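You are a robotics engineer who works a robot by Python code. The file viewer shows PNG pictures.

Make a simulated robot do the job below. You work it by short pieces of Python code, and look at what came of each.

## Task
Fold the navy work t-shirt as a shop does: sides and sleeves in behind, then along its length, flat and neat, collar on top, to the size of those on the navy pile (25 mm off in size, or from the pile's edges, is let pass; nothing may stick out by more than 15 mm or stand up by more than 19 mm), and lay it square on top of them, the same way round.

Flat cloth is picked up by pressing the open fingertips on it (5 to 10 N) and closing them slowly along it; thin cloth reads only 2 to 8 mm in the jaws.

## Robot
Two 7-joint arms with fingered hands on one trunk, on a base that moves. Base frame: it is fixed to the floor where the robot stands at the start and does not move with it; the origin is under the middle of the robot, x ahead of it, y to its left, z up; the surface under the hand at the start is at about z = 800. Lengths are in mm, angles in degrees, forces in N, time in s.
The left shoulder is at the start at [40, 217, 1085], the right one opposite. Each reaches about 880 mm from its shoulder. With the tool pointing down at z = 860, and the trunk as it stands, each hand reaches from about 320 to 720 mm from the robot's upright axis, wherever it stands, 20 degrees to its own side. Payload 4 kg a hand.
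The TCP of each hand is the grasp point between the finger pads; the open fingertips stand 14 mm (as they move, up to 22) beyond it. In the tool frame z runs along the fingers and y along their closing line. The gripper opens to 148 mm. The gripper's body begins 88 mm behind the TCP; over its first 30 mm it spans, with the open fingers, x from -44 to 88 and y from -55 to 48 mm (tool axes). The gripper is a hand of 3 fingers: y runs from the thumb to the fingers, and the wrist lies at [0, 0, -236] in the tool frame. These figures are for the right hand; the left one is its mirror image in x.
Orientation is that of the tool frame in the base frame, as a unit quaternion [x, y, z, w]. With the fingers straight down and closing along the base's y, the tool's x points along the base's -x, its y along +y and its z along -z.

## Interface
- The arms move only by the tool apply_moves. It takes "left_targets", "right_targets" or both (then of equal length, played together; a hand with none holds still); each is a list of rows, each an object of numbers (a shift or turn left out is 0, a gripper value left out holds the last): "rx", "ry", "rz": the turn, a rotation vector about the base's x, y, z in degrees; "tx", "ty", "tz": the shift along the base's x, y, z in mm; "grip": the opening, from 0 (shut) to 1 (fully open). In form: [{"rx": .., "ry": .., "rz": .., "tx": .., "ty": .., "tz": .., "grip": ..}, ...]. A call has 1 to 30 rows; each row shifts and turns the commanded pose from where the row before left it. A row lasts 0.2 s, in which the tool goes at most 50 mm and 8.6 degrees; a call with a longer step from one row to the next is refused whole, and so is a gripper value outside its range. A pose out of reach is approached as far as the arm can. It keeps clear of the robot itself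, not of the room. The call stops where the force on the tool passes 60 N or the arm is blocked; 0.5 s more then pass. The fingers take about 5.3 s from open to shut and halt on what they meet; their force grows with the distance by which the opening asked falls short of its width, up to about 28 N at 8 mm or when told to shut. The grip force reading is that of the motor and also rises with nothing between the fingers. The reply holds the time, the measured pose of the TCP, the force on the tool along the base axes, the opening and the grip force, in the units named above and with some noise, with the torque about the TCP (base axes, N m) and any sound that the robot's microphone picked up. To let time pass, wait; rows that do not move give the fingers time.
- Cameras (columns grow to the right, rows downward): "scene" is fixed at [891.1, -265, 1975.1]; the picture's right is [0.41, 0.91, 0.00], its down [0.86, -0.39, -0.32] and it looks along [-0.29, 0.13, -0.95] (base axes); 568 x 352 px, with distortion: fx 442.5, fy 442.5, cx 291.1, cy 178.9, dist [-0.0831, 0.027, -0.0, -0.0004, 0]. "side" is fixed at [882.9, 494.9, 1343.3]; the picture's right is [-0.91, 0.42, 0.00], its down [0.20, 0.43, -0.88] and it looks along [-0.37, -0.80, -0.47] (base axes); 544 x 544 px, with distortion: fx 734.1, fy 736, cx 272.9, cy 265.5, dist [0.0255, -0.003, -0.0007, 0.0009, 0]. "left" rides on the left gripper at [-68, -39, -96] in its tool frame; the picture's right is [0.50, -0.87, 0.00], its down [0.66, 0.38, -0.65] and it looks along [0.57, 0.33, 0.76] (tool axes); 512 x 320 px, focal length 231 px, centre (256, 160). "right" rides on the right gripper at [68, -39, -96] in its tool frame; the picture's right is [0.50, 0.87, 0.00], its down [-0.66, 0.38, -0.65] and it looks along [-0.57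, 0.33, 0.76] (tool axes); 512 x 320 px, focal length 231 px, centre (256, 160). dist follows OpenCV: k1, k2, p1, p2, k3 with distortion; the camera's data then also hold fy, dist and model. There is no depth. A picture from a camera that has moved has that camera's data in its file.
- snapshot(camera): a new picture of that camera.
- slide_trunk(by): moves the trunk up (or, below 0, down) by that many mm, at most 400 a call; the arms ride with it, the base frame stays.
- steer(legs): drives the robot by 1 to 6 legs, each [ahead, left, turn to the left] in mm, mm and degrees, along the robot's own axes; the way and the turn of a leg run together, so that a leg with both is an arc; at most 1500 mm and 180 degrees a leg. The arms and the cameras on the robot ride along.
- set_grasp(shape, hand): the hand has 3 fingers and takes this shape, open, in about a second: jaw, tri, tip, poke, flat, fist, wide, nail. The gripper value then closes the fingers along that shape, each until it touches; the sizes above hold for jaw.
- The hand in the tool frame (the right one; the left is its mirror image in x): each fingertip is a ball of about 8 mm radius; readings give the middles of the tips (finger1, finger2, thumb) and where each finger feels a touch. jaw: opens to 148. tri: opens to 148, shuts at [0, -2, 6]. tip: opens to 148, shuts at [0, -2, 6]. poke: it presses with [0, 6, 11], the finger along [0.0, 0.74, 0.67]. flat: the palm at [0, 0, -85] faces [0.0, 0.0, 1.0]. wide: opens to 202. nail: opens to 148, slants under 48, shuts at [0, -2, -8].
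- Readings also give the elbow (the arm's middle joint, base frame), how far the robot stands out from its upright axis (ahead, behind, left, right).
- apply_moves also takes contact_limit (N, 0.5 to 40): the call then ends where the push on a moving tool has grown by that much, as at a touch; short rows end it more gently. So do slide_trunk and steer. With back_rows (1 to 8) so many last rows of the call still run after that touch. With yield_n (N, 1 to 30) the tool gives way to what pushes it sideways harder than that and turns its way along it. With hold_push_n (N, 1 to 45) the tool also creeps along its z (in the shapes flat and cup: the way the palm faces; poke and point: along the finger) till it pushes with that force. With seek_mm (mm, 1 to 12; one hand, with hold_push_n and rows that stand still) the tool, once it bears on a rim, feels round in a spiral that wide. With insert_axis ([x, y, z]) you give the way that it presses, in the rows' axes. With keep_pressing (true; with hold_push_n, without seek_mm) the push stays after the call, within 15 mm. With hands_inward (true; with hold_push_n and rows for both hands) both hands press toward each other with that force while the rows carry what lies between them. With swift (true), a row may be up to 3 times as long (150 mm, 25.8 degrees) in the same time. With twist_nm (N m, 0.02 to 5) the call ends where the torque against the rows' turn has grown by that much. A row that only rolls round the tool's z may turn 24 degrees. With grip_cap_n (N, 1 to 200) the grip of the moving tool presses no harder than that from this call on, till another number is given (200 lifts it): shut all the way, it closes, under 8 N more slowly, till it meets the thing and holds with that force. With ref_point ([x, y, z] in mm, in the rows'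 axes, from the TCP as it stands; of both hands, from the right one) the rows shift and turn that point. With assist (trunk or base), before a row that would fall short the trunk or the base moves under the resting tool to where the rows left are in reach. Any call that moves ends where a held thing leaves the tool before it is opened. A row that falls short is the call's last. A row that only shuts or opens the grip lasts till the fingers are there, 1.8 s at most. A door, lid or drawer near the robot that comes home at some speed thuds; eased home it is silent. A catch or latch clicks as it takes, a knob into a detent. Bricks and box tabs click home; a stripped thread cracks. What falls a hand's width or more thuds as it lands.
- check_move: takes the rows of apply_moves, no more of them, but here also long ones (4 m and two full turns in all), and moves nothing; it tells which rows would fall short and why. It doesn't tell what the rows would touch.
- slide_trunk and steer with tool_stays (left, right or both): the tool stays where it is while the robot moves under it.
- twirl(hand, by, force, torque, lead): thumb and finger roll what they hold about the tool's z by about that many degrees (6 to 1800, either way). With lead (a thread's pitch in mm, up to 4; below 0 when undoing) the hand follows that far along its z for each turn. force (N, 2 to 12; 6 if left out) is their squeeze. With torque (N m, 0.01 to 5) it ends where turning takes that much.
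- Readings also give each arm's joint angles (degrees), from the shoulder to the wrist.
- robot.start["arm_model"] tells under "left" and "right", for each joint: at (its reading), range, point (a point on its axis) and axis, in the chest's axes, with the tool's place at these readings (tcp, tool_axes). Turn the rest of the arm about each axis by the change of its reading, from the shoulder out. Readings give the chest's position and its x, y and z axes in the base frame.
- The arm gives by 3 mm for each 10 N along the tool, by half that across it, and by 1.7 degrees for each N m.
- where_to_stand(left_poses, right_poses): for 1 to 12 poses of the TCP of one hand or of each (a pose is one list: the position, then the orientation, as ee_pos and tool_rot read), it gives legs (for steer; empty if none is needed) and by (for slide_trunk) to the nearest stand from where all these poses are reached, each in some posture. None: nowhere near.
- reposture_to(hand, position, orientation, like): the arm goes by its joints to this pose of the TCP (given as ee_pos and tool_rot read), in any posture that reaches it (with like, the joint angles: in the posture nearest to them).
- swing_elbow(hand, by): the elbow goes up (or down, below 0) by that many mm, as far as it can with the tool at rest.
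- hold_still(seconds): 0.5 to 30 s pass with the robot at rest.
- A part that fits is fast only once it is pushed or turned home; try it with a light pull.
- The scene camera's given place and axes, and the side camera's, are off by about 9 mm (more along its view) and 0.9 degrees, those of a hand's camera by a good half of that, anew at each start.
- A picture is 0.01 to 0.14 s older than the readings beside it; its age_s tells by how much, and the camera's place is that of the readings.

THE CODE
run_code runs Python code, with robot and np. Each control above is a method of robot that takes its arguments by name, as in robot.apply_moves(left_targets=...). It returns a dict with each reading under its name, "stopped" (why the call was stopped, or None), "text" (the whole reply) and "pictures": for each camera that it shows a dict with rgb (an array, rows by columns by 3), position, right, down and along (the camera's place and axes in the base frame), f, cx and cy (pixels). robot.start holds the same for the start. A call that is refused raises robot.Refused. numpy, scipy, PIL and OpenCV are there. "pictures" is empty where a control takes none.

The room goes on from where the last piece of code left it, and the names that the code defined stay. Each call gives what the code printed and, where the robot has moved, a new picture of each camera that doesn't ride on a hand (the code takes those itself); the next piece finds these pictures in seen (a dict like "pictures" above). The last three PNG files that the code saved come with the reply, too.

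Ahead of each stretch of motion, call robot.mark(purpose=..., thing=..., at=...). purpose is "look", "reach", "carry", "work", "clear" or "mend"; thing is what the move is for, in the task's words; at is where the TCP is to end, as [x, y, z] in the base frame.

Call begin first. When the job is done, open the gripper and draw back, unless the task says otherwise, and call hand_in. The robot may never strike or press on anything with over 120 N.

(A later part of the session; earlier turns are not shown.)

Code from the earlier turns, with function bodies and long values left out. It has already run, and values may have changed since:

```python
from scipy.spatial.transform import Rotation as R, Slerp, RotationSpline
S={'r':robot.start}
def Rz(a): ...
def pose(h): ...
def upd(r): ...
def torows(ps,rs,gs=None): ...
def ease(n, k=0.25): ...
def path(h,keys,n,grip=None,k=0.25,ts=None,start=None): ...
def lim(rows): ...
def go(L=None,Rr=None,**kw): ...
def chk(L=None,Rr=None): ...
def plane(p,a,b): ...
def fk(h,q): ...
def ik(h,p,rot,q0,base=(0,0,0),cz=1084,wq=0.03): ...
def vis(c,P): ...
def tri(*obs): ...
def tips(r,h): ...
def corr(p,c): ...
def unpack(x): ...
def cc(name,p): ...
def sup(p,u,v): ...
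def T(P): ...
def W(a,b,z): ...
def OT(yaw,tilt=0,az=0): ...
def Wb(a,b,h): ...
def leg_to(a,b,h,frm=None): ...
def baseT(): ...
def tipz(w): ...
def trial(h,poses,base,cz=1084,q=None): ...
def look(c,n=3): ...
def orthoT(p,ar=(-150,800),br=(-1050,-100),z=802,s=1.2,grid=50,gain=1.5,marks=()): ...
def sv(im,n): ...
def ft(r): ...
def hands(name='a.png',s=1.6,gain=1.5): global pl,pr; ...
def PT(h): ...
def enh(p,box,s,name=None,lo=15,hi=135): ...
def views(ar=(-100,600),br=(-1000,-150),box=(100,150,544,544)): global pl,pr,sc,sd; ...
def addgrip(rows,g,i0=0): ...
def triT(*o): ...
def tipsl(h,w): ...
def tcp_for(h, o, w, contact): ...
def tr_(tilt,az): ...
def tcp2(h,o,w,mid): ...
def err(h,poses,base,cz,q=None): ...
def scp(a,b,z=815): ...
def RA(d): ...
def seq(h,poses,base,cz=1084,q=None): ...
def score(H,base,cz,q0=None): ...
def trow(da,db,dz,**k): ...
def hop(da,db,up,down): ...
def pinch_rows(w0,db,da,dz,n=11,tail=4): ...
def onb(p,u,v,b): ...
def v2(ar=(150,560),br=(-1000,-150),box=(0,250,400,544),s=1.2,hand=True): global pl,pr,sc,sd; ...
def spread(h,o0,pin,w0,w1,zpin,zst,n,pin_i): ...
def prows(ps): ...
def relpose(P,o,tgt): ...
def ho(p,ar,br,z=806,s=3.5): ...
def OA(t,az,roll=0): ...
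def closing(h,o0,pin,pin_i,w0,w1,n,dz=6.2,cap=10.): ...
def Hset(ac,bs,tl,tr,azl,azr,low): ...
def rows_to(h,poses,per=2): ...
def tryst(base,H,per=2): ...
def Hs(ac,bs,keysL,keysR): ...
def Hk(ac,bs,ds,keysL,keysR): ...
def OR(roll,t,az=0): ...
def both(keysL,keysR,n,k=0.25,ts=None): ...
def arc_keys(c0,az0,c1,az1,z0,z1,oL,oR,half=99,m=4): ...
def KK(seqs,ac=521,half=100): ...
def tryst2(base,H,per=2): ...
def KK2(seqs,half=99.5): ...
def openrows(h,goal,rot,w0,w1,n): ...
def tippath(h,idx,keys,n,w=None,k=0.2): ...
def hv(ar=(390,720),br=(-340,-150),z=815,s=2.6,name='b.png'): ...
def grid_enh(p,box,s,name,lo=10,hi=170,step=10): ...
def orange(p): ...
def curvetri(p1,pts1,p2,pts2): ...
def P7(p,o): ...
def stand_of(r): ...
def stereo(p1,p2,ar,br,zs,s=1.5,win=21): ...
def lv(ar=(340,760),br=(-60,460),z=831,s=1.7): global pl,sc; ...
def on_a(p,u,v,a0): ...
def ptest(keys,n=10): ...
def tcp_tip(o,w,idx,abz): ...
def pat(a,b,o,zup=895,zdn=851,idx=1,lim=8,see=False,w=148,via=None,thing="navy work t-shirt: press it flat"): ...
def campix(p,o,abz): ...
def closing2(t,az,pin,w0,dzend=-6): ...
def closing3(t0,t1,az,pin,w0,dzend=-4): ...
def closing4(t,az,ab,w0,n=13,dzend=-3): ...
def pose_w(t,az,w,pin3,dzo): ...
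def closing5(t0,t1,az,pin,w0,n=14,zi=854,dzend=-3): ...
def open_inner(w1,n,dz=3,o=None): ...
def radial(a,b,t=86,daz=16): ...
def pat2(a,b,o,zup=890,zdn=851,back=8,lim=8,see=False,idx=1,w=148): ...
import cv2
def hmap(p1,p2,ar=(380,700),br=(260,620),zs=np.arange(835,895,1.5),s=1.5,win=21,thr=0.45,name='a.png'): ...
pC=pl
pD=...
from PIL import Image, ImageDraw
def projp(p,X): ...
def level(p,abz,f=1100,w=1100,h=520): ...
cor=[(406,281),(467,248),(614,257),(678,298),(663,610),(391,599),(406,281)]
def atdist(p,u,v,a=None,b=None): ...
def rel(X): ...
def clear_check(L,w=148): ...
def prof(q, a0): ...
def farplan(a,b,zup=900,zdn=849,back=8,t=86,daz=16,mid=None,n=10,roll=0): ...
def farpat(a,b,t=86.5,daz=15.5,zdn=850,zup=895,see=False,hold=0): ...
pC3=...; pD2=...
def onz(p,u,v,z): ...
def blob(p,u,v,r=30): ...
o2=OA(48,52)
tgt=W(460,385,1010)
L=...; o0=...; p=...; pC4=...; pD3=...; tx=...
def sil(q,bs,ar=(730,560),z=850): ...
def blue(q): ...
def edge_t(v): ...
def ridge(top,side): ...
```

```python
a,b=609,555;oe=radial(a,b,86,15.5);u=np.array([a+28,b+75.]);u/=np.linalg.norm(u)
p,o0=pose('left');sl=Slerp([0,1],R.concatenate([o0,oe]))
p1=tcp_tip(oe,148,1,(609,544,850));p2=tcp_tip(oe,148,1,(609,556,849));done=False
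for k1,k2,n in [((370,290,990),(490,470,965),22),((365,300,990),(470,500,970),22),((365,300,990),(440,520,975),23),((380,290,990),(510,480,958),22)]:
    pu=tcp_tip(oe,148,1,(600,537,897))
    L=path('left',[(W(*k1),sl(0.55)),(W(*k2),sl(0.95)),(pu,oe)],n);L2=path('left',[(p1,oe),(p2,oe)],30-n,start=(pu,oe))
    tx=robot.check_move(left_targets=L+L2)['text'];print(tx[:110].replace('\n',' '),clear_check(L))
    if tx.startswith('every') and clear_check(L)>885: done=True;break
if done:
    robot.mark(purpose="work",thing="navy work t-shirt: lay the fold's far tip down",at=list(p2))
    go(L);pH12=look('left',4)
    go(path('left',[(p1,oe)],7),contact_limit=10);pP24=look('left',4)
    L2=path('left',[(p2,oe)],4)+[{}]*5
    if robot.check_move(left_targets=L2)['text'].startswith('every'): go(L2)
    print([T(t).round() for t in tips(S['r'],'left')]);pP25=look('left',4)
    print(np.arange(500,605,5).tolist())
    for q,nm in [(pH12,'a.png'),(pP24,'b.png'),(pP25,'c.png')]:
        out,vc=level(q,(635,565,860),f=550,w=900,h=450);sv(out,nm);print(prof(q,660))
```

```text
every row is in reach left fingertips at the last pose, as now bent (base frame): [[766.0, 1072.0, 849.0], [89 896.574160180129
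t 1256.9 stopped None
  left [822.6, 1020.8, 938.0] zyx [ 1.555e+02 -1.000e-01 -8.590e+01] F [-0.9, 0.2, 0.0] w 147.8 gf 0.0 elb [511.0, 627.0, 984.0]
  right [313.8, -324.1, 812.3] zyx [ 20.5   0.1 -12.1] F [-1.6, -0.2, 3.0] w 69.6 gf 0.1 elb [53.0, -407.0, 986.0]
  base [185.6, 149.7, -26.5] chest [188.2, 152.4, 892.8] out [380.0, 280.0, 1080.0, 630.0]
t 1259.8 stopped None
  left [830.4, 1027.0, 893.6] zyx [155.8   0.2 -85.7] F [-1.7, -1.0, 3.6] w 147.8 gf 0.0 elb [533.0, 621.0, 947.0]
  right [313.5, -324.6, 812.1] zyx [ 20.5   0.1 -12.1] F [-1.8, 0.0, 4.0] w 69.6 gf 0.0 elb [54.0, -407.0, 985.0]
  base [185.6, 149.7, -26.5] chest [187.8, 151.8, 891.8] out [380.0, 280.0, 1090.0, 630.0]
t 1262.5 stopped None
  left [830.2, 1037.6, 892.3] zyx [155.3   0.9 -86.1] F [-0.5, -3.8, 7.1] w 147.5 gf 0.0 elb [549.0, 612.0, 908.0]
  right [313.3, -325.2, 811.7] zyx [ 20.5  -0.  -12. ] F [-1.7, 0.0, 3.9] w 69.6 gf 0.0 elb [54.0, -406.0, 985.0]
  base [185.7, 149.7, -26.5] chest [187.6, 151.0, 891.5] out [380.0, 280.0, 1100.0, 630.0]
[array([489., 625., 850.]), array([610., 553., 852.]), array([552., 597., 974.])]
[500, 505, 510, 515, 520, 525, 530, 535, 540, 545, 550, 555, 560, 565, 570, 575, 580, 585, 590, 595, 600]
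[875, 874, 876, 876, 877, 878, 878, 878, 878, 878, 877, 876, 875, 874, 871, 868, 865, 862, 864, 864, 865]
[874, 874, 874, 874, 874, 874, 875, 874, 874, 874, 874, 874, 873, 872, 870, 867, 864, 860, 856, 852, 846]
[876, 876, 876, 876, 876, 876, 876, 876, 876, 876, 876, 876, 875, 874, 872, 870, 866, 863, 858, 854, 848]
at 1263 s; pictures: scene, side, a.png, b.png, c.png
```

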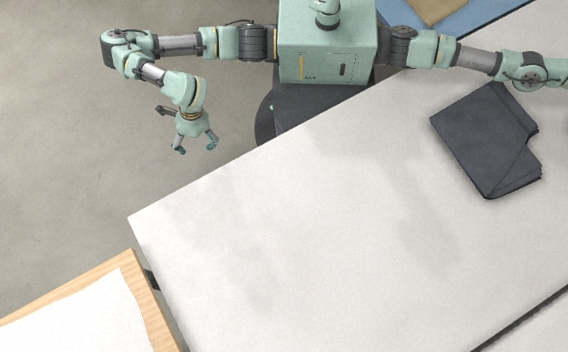

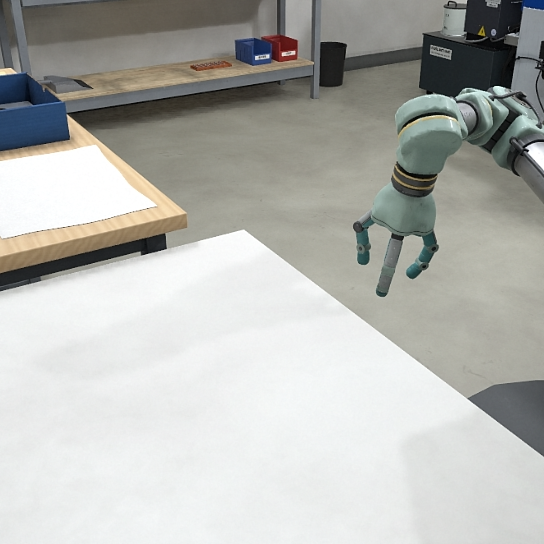

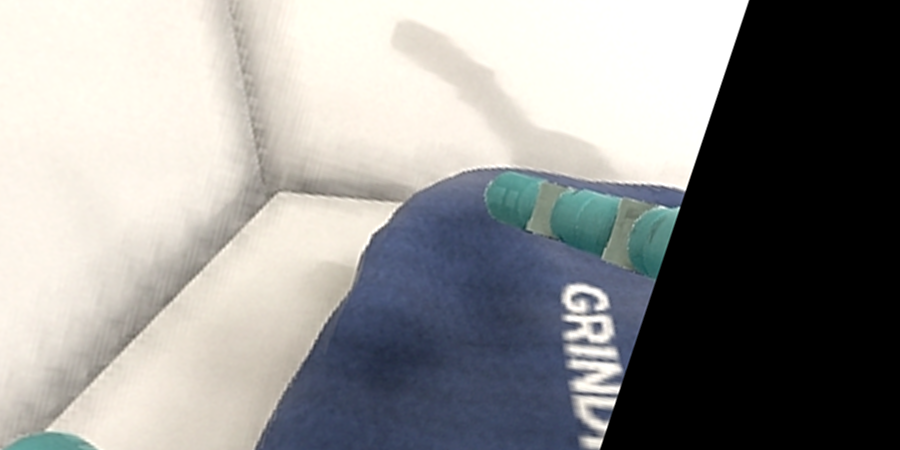

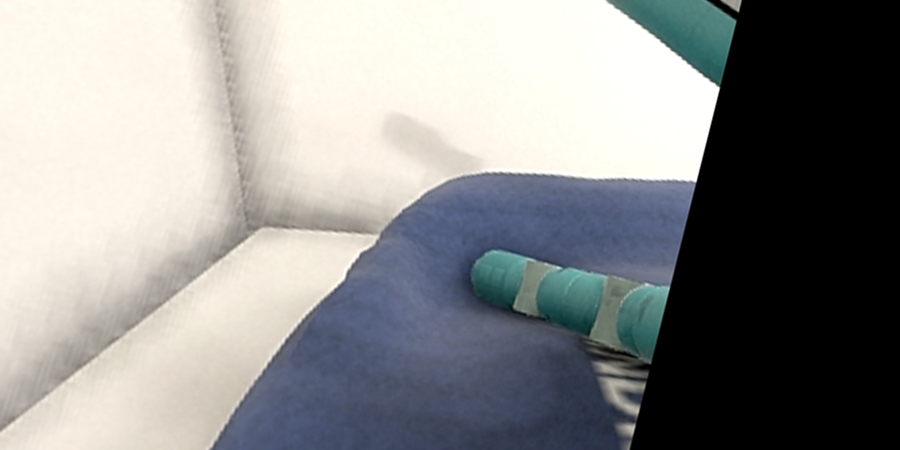

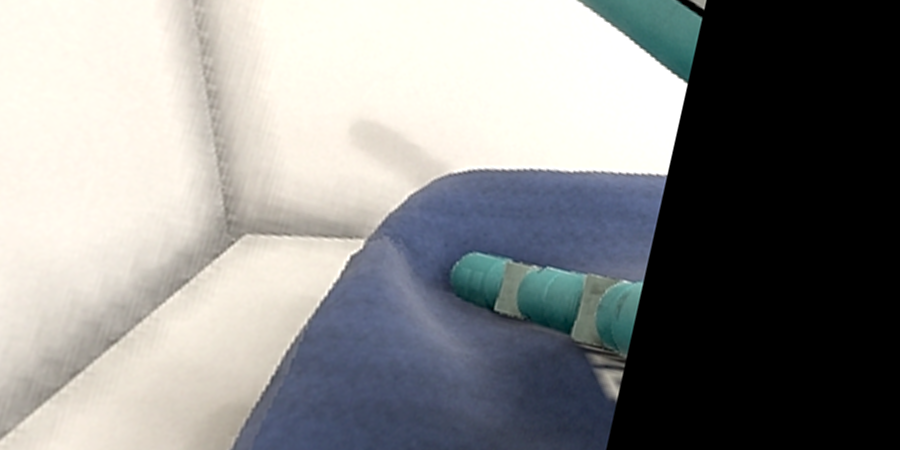

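```python
q7=None
for ab in [(636,529),(634,527),(632,525)]:
    q7=farpat(*ab,hold=6,t=86.5,daz=15.5,zup=896)
    if q7: break
print(np.arange(500,605,5).tolist())
if q7:
    print('hover',prof(q7[0],660));print('press',prof(q7[1],660))
    out,vc=level(q7[1],(635,565,860),f=550,w=900,h=450);sv(out,'b.png')
    p,o0=pose('left');oW=radial(570,500,80,14);pW=tcp_tip(oW,148,1,(570,495,897))
    L=path('left',[(p+W(-6,-6,38)-W(0,0,0),o0),(pW,oW)],9)
    tx=robot.check_move(left_targets=L)['text'];print(tx[:40])
    if tx.startswith('every'):
        robot.mark(purpose="clear",thing="navy work t-shirt",at=list(pW))
        go(L);pH13=look('left',5);print('after',prof(pH13,660))
        out,vc=level(pH13,(635,545,860),f=550,w=900,h=450);sv(out,'a.png')
```

```text
pat (636, 529) t 1268.2 F [-0.9, 0.9, 6.6] [array([516., 604., 851.]), array([635., 528., 856.])] None
[500, 505, 510, 515, 520, 525, 530, 535, 540, 545, 550, 555, 560, 565, 570, 575, 580, 585, 590, 595, 600]
hover [878, 878, 878, 878, 880, 881, 882, 880, 878, 878, 878, 878, 876, 876, 874, 871, 868, 868, 868, 869, 870]
press [872, 870, 870, 868, 868, 867, 868, 869, 870, 872, 872, 872, 872, 871, 870, 868, 864, 861, 858, 854, 850]
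every row is in reach
left fingertips at
t 1270.7 stopped None
  left [801.3, 982.9, 935.3] zyx [153.5  -0.6 -79.8] F [0.3, -0.3, 0.1] w 147.8 gf 0.1 elb [476.0, 619.0, 1052.0]
  right [313.9, -324.2, 812.3] zyx [ 20.5   0.1 -12.1] F [-1.1, -0.4, 3.9] w 69.6 gf 0.2 elb [55.0, -407.0, 984.0]
  base [185.6, 149.7, -26.5] chest [188.1, 152.2, 892.9] out [380.0, 280.0, 1050.0, 630.0]
after [877, 877, 877, 876, 876, 876, 876, 876, 877, 877, 877, 877, 876, 876, 874, 870, 866, 862, 858, 862, 862]
at 1271 s; pictures: scene, side, b.png, a.png
```

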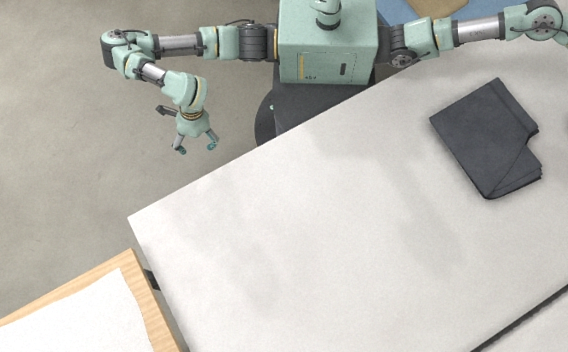

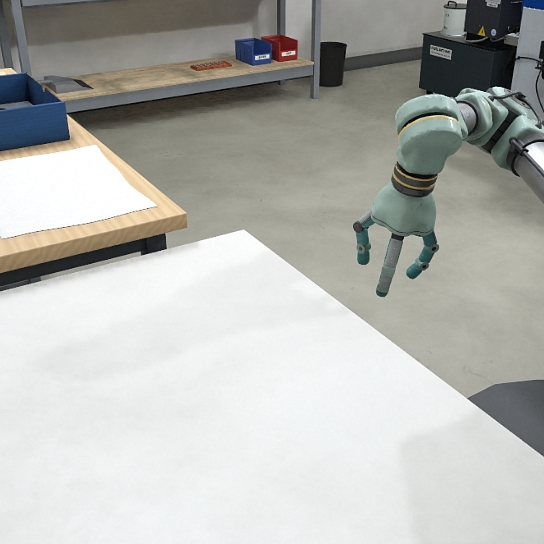

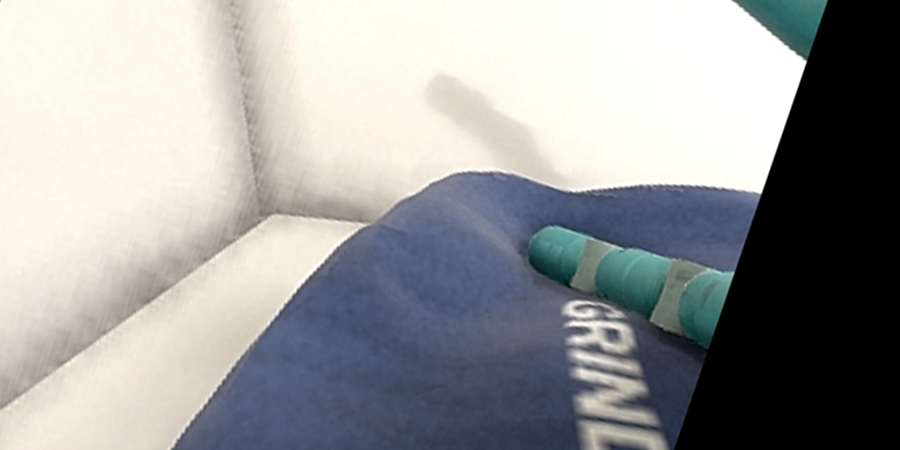

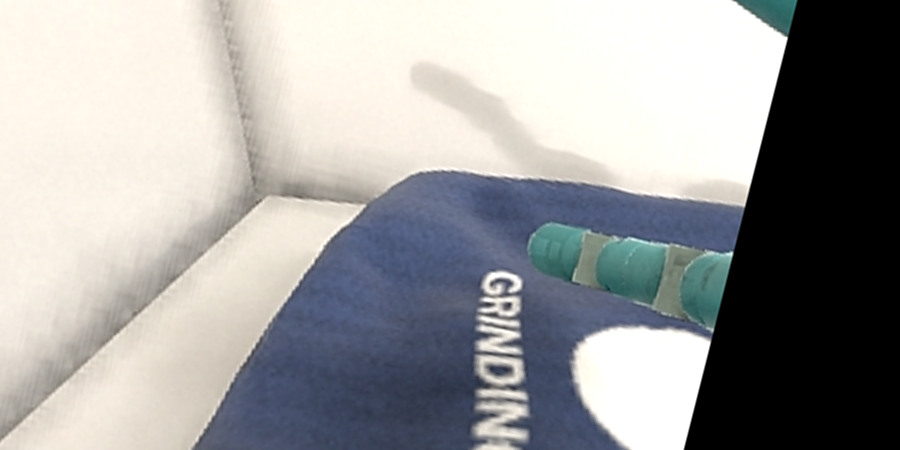

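```python
p,o0=pose('left');o2=OA(48,52);tgt=W(460,385,1010)
L=path('left',[(tgt,o2)],12)
tx=robot.check_move(left_targets=L)['text'];print(tx[:60],clear_check(L))
if tx.startswith('every') and clear_check(L)>885:
    robot.mark(purpose="clear",thing="navy work t-shirt",at=list(W(320,210,940)))
    go(L);pC5=look('left',6);sv(ho(pC5,(340,760),(200,680),z=850,s=1.9),'c.png')
    o=OA(70,85)*R.from_euler('z',-60,degrees=True);P=W(320,210,940)
    p,o0=pose('left')
    L=path('left',[(W(375,280,988),Slerp([0,1],R.concatenate([o0,o]))(0.6)),(P,o)],17)
    tx=robot.check_move(left_targets=L)['text'];print(tx[:60],clear_check(L))
    if tx.startswith('every') and clear_check(L)>890:
        go(L);pD4=look('left',6)
        out,vc=level(pD4,(520,400,845));sv(out,'a.png')
        im=Image.fromarray(out);d=ImageDraw.Draw(im)
        for z,col in [(840,'yellow'),(860,'orange'),(880,'red')]:
            d.line([tuple(projp(vc,W(a,b,z))) for a,b in cor],fill=col,width=1)
        sv(np.array(im),'b.png')
        print(ridge(pC5,pD4));print([T(t).round() for t in tips(S['r'],'left')])
```

```text
every row is in reach
left fingertips at the last pose, as n 895.5303500165986
t 1274.3 stopped None
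  left [763.5, 829.0, 1009.8] zyx [147.1   0.  -48.3] F [2.6, -0.3, -0.3] w 147.8 gf 0.0 elb [414.0, 561.0, 1160.0]
  right [313.7, -324.4, 812.2] zyx [ 20.5   0.1 -12.1] F [-2.5, 0.2, 3.4] w 69.6 gf 0.0 elb [54.0, -407.0, 984.0]
  base [185.6, 149.7, -26.5] chest [187.9, 151.9, 892.9] out [380.0, 280.0, 930.0, 630.0]
every row is in reach
left fingertips at the last pose, as n 966.6579831137308
t 1278.2 stopped None
  left [641.0, 640.2, 940.3] zyx [-148.3   54.6  -53.4] F [-0.6, 1.9, -0.9] w 147.8 gf 0.0 elb [434.0, 534.0, 1174.0]
  right [313.4, -324.9, 812.0] zyx [ 20.5   0.1 -12. ] F [-1.3, 0.2, 3.4] w 69.6 gf 0.1 elb [54.0, -407.0, 983.0]
  base [185.6, 149.7, -26.5] chest [187.9, 151.4, 892.1] out [380.0, 280.0, 700.0, 630.0]
[(664, 343, 862), (660, 372, 867), (664, 400, 867), (669, 428, 866), (673, 456, 866), (672, 483, 869), (673, 511, 869), (673, 534, 869), (672, 551, 870), (668, 565, 870), (648, 577, 869), (628, 582, 870), (612, 586, 868)]
[array([319., 188., 862.]), array([392., 223., 976.]), array([250., 235., 977.])]
at 1278 s; pictures: scene, side, c.png, a.png, b.png
```

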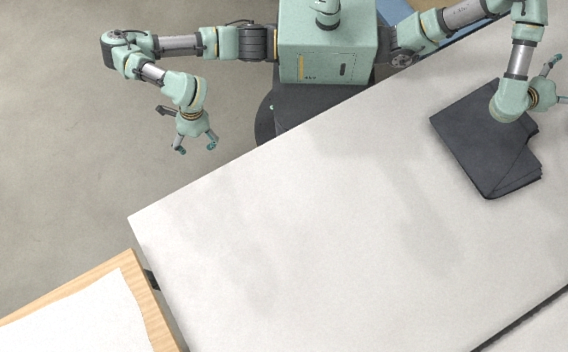

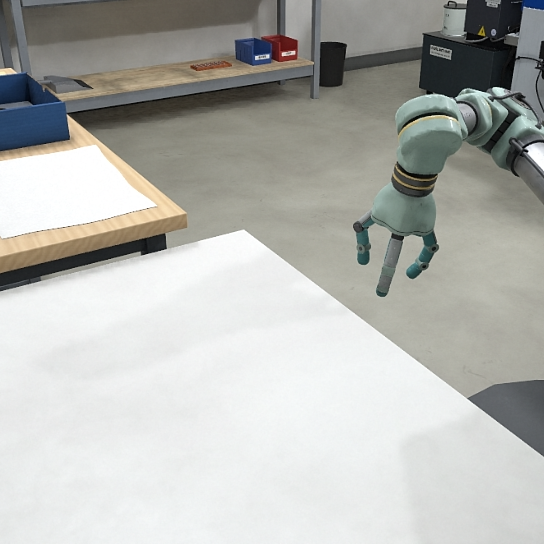

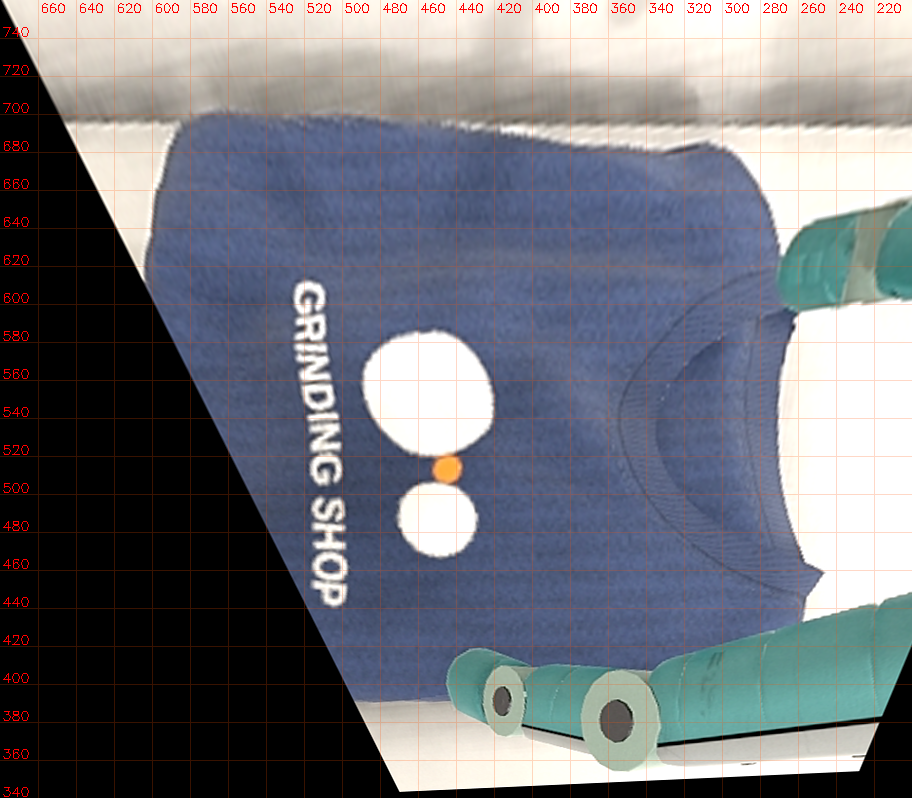

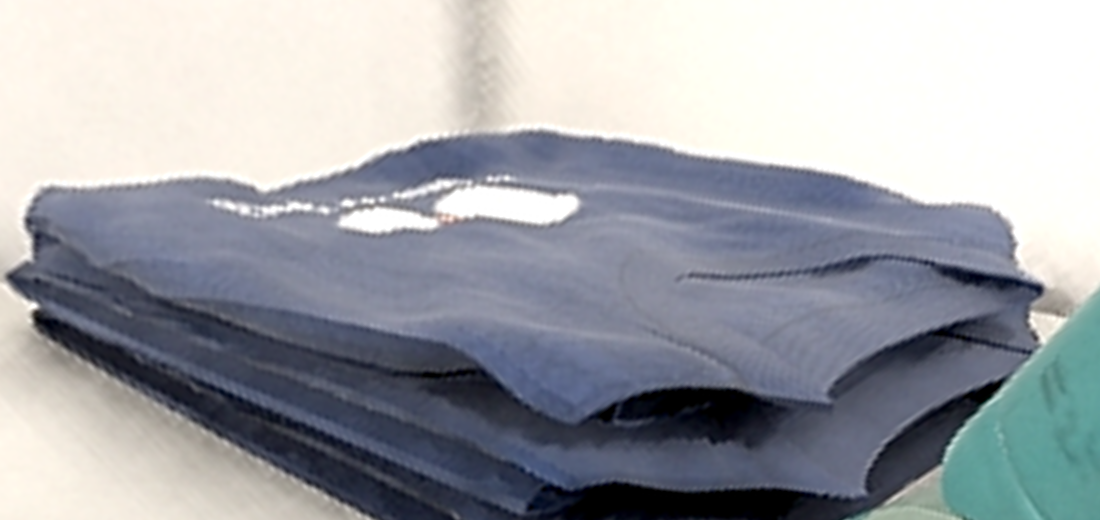

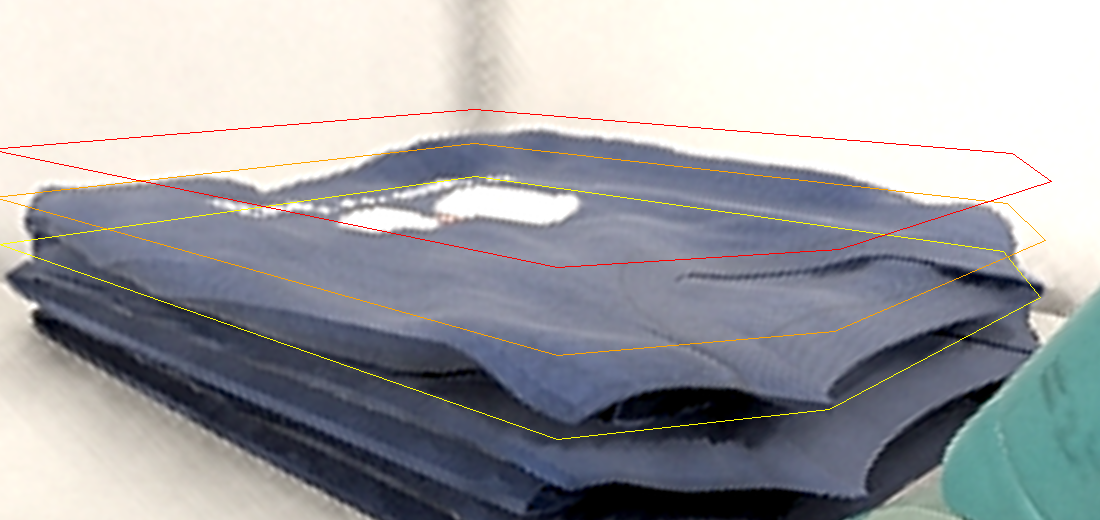

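```python
p,o0=pose('left');P=W(290,170,1020);o=Slerp([0,1],R.concatenate([o0,OA(45,60)]))(0.35)
L=path('left',[(P,o)],8)
tx=robot.check_move(left_targets=L)['text'];print(tx[:100])
if tx.startswith('every'):
    robot.mark(purpose="clear",thing="navy work t-shirt",at=list(P))
    go(L);pl=look('left',5);out,vc=level(pl,(530,430,845),f=900,w=1000,h=600);sv(out,'a.png')
    print([T(t).round() for t in tips(S['r'],'left')])
```

```text
every row is in reach
left fingertips at the last pose, as now bent (base frame): [[582.0, 577.0, 94
t 1281.1 stopped None
  left [615.8, 598.6, 1020.2] zyx [-171.2   34.7  -57.9] F [0.4, 0.9, -0.5] w 147.8 gf 0.1 elb [348.0, 543.0, 1189.0]
  right [313.4, -325.0, 811.9] zyx [ 20.5   0.1 -12. ] F [-1.7, -0.2, 3.5] w 69.6 gf 0.1 elb [55.0, -407.0, 984.0]
  base [185.6, 149.7, -26.5] chest [187.6, 151.3, 892.2] out [380.0, 280.0, 640.0, 630.0]
[array([256., 152., 949.]), array([ 371.,  158., 1029.]), array([ 250.,  217., 1075.])]
at 1281 s; pictures: scene, side, a.png
```

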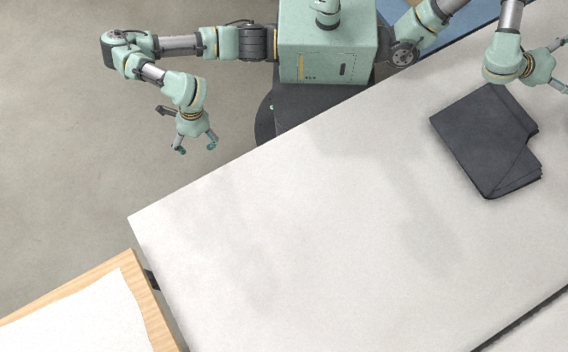

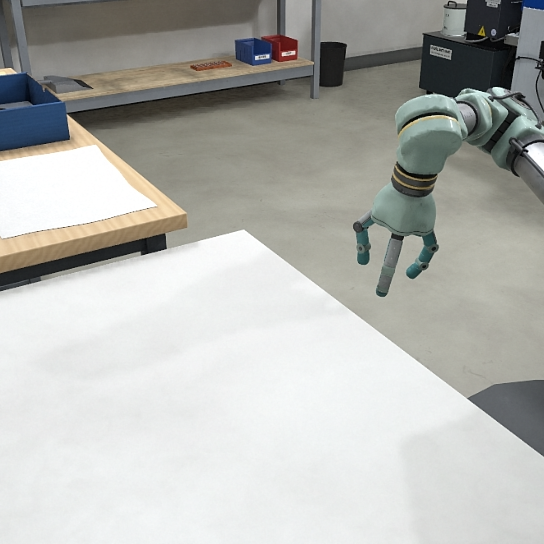

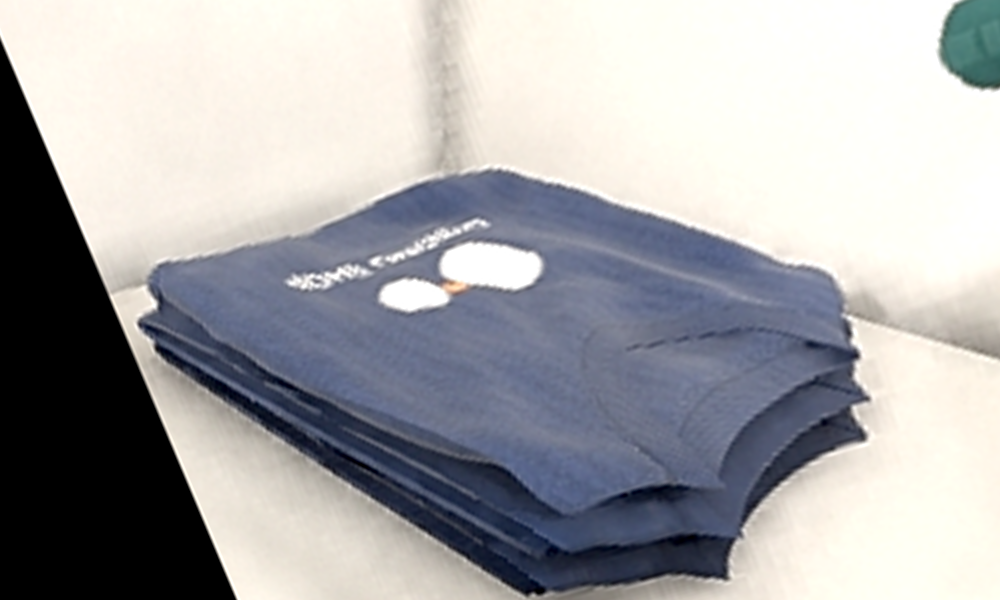

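Request:
hand_in()

```text
Handed in.
```

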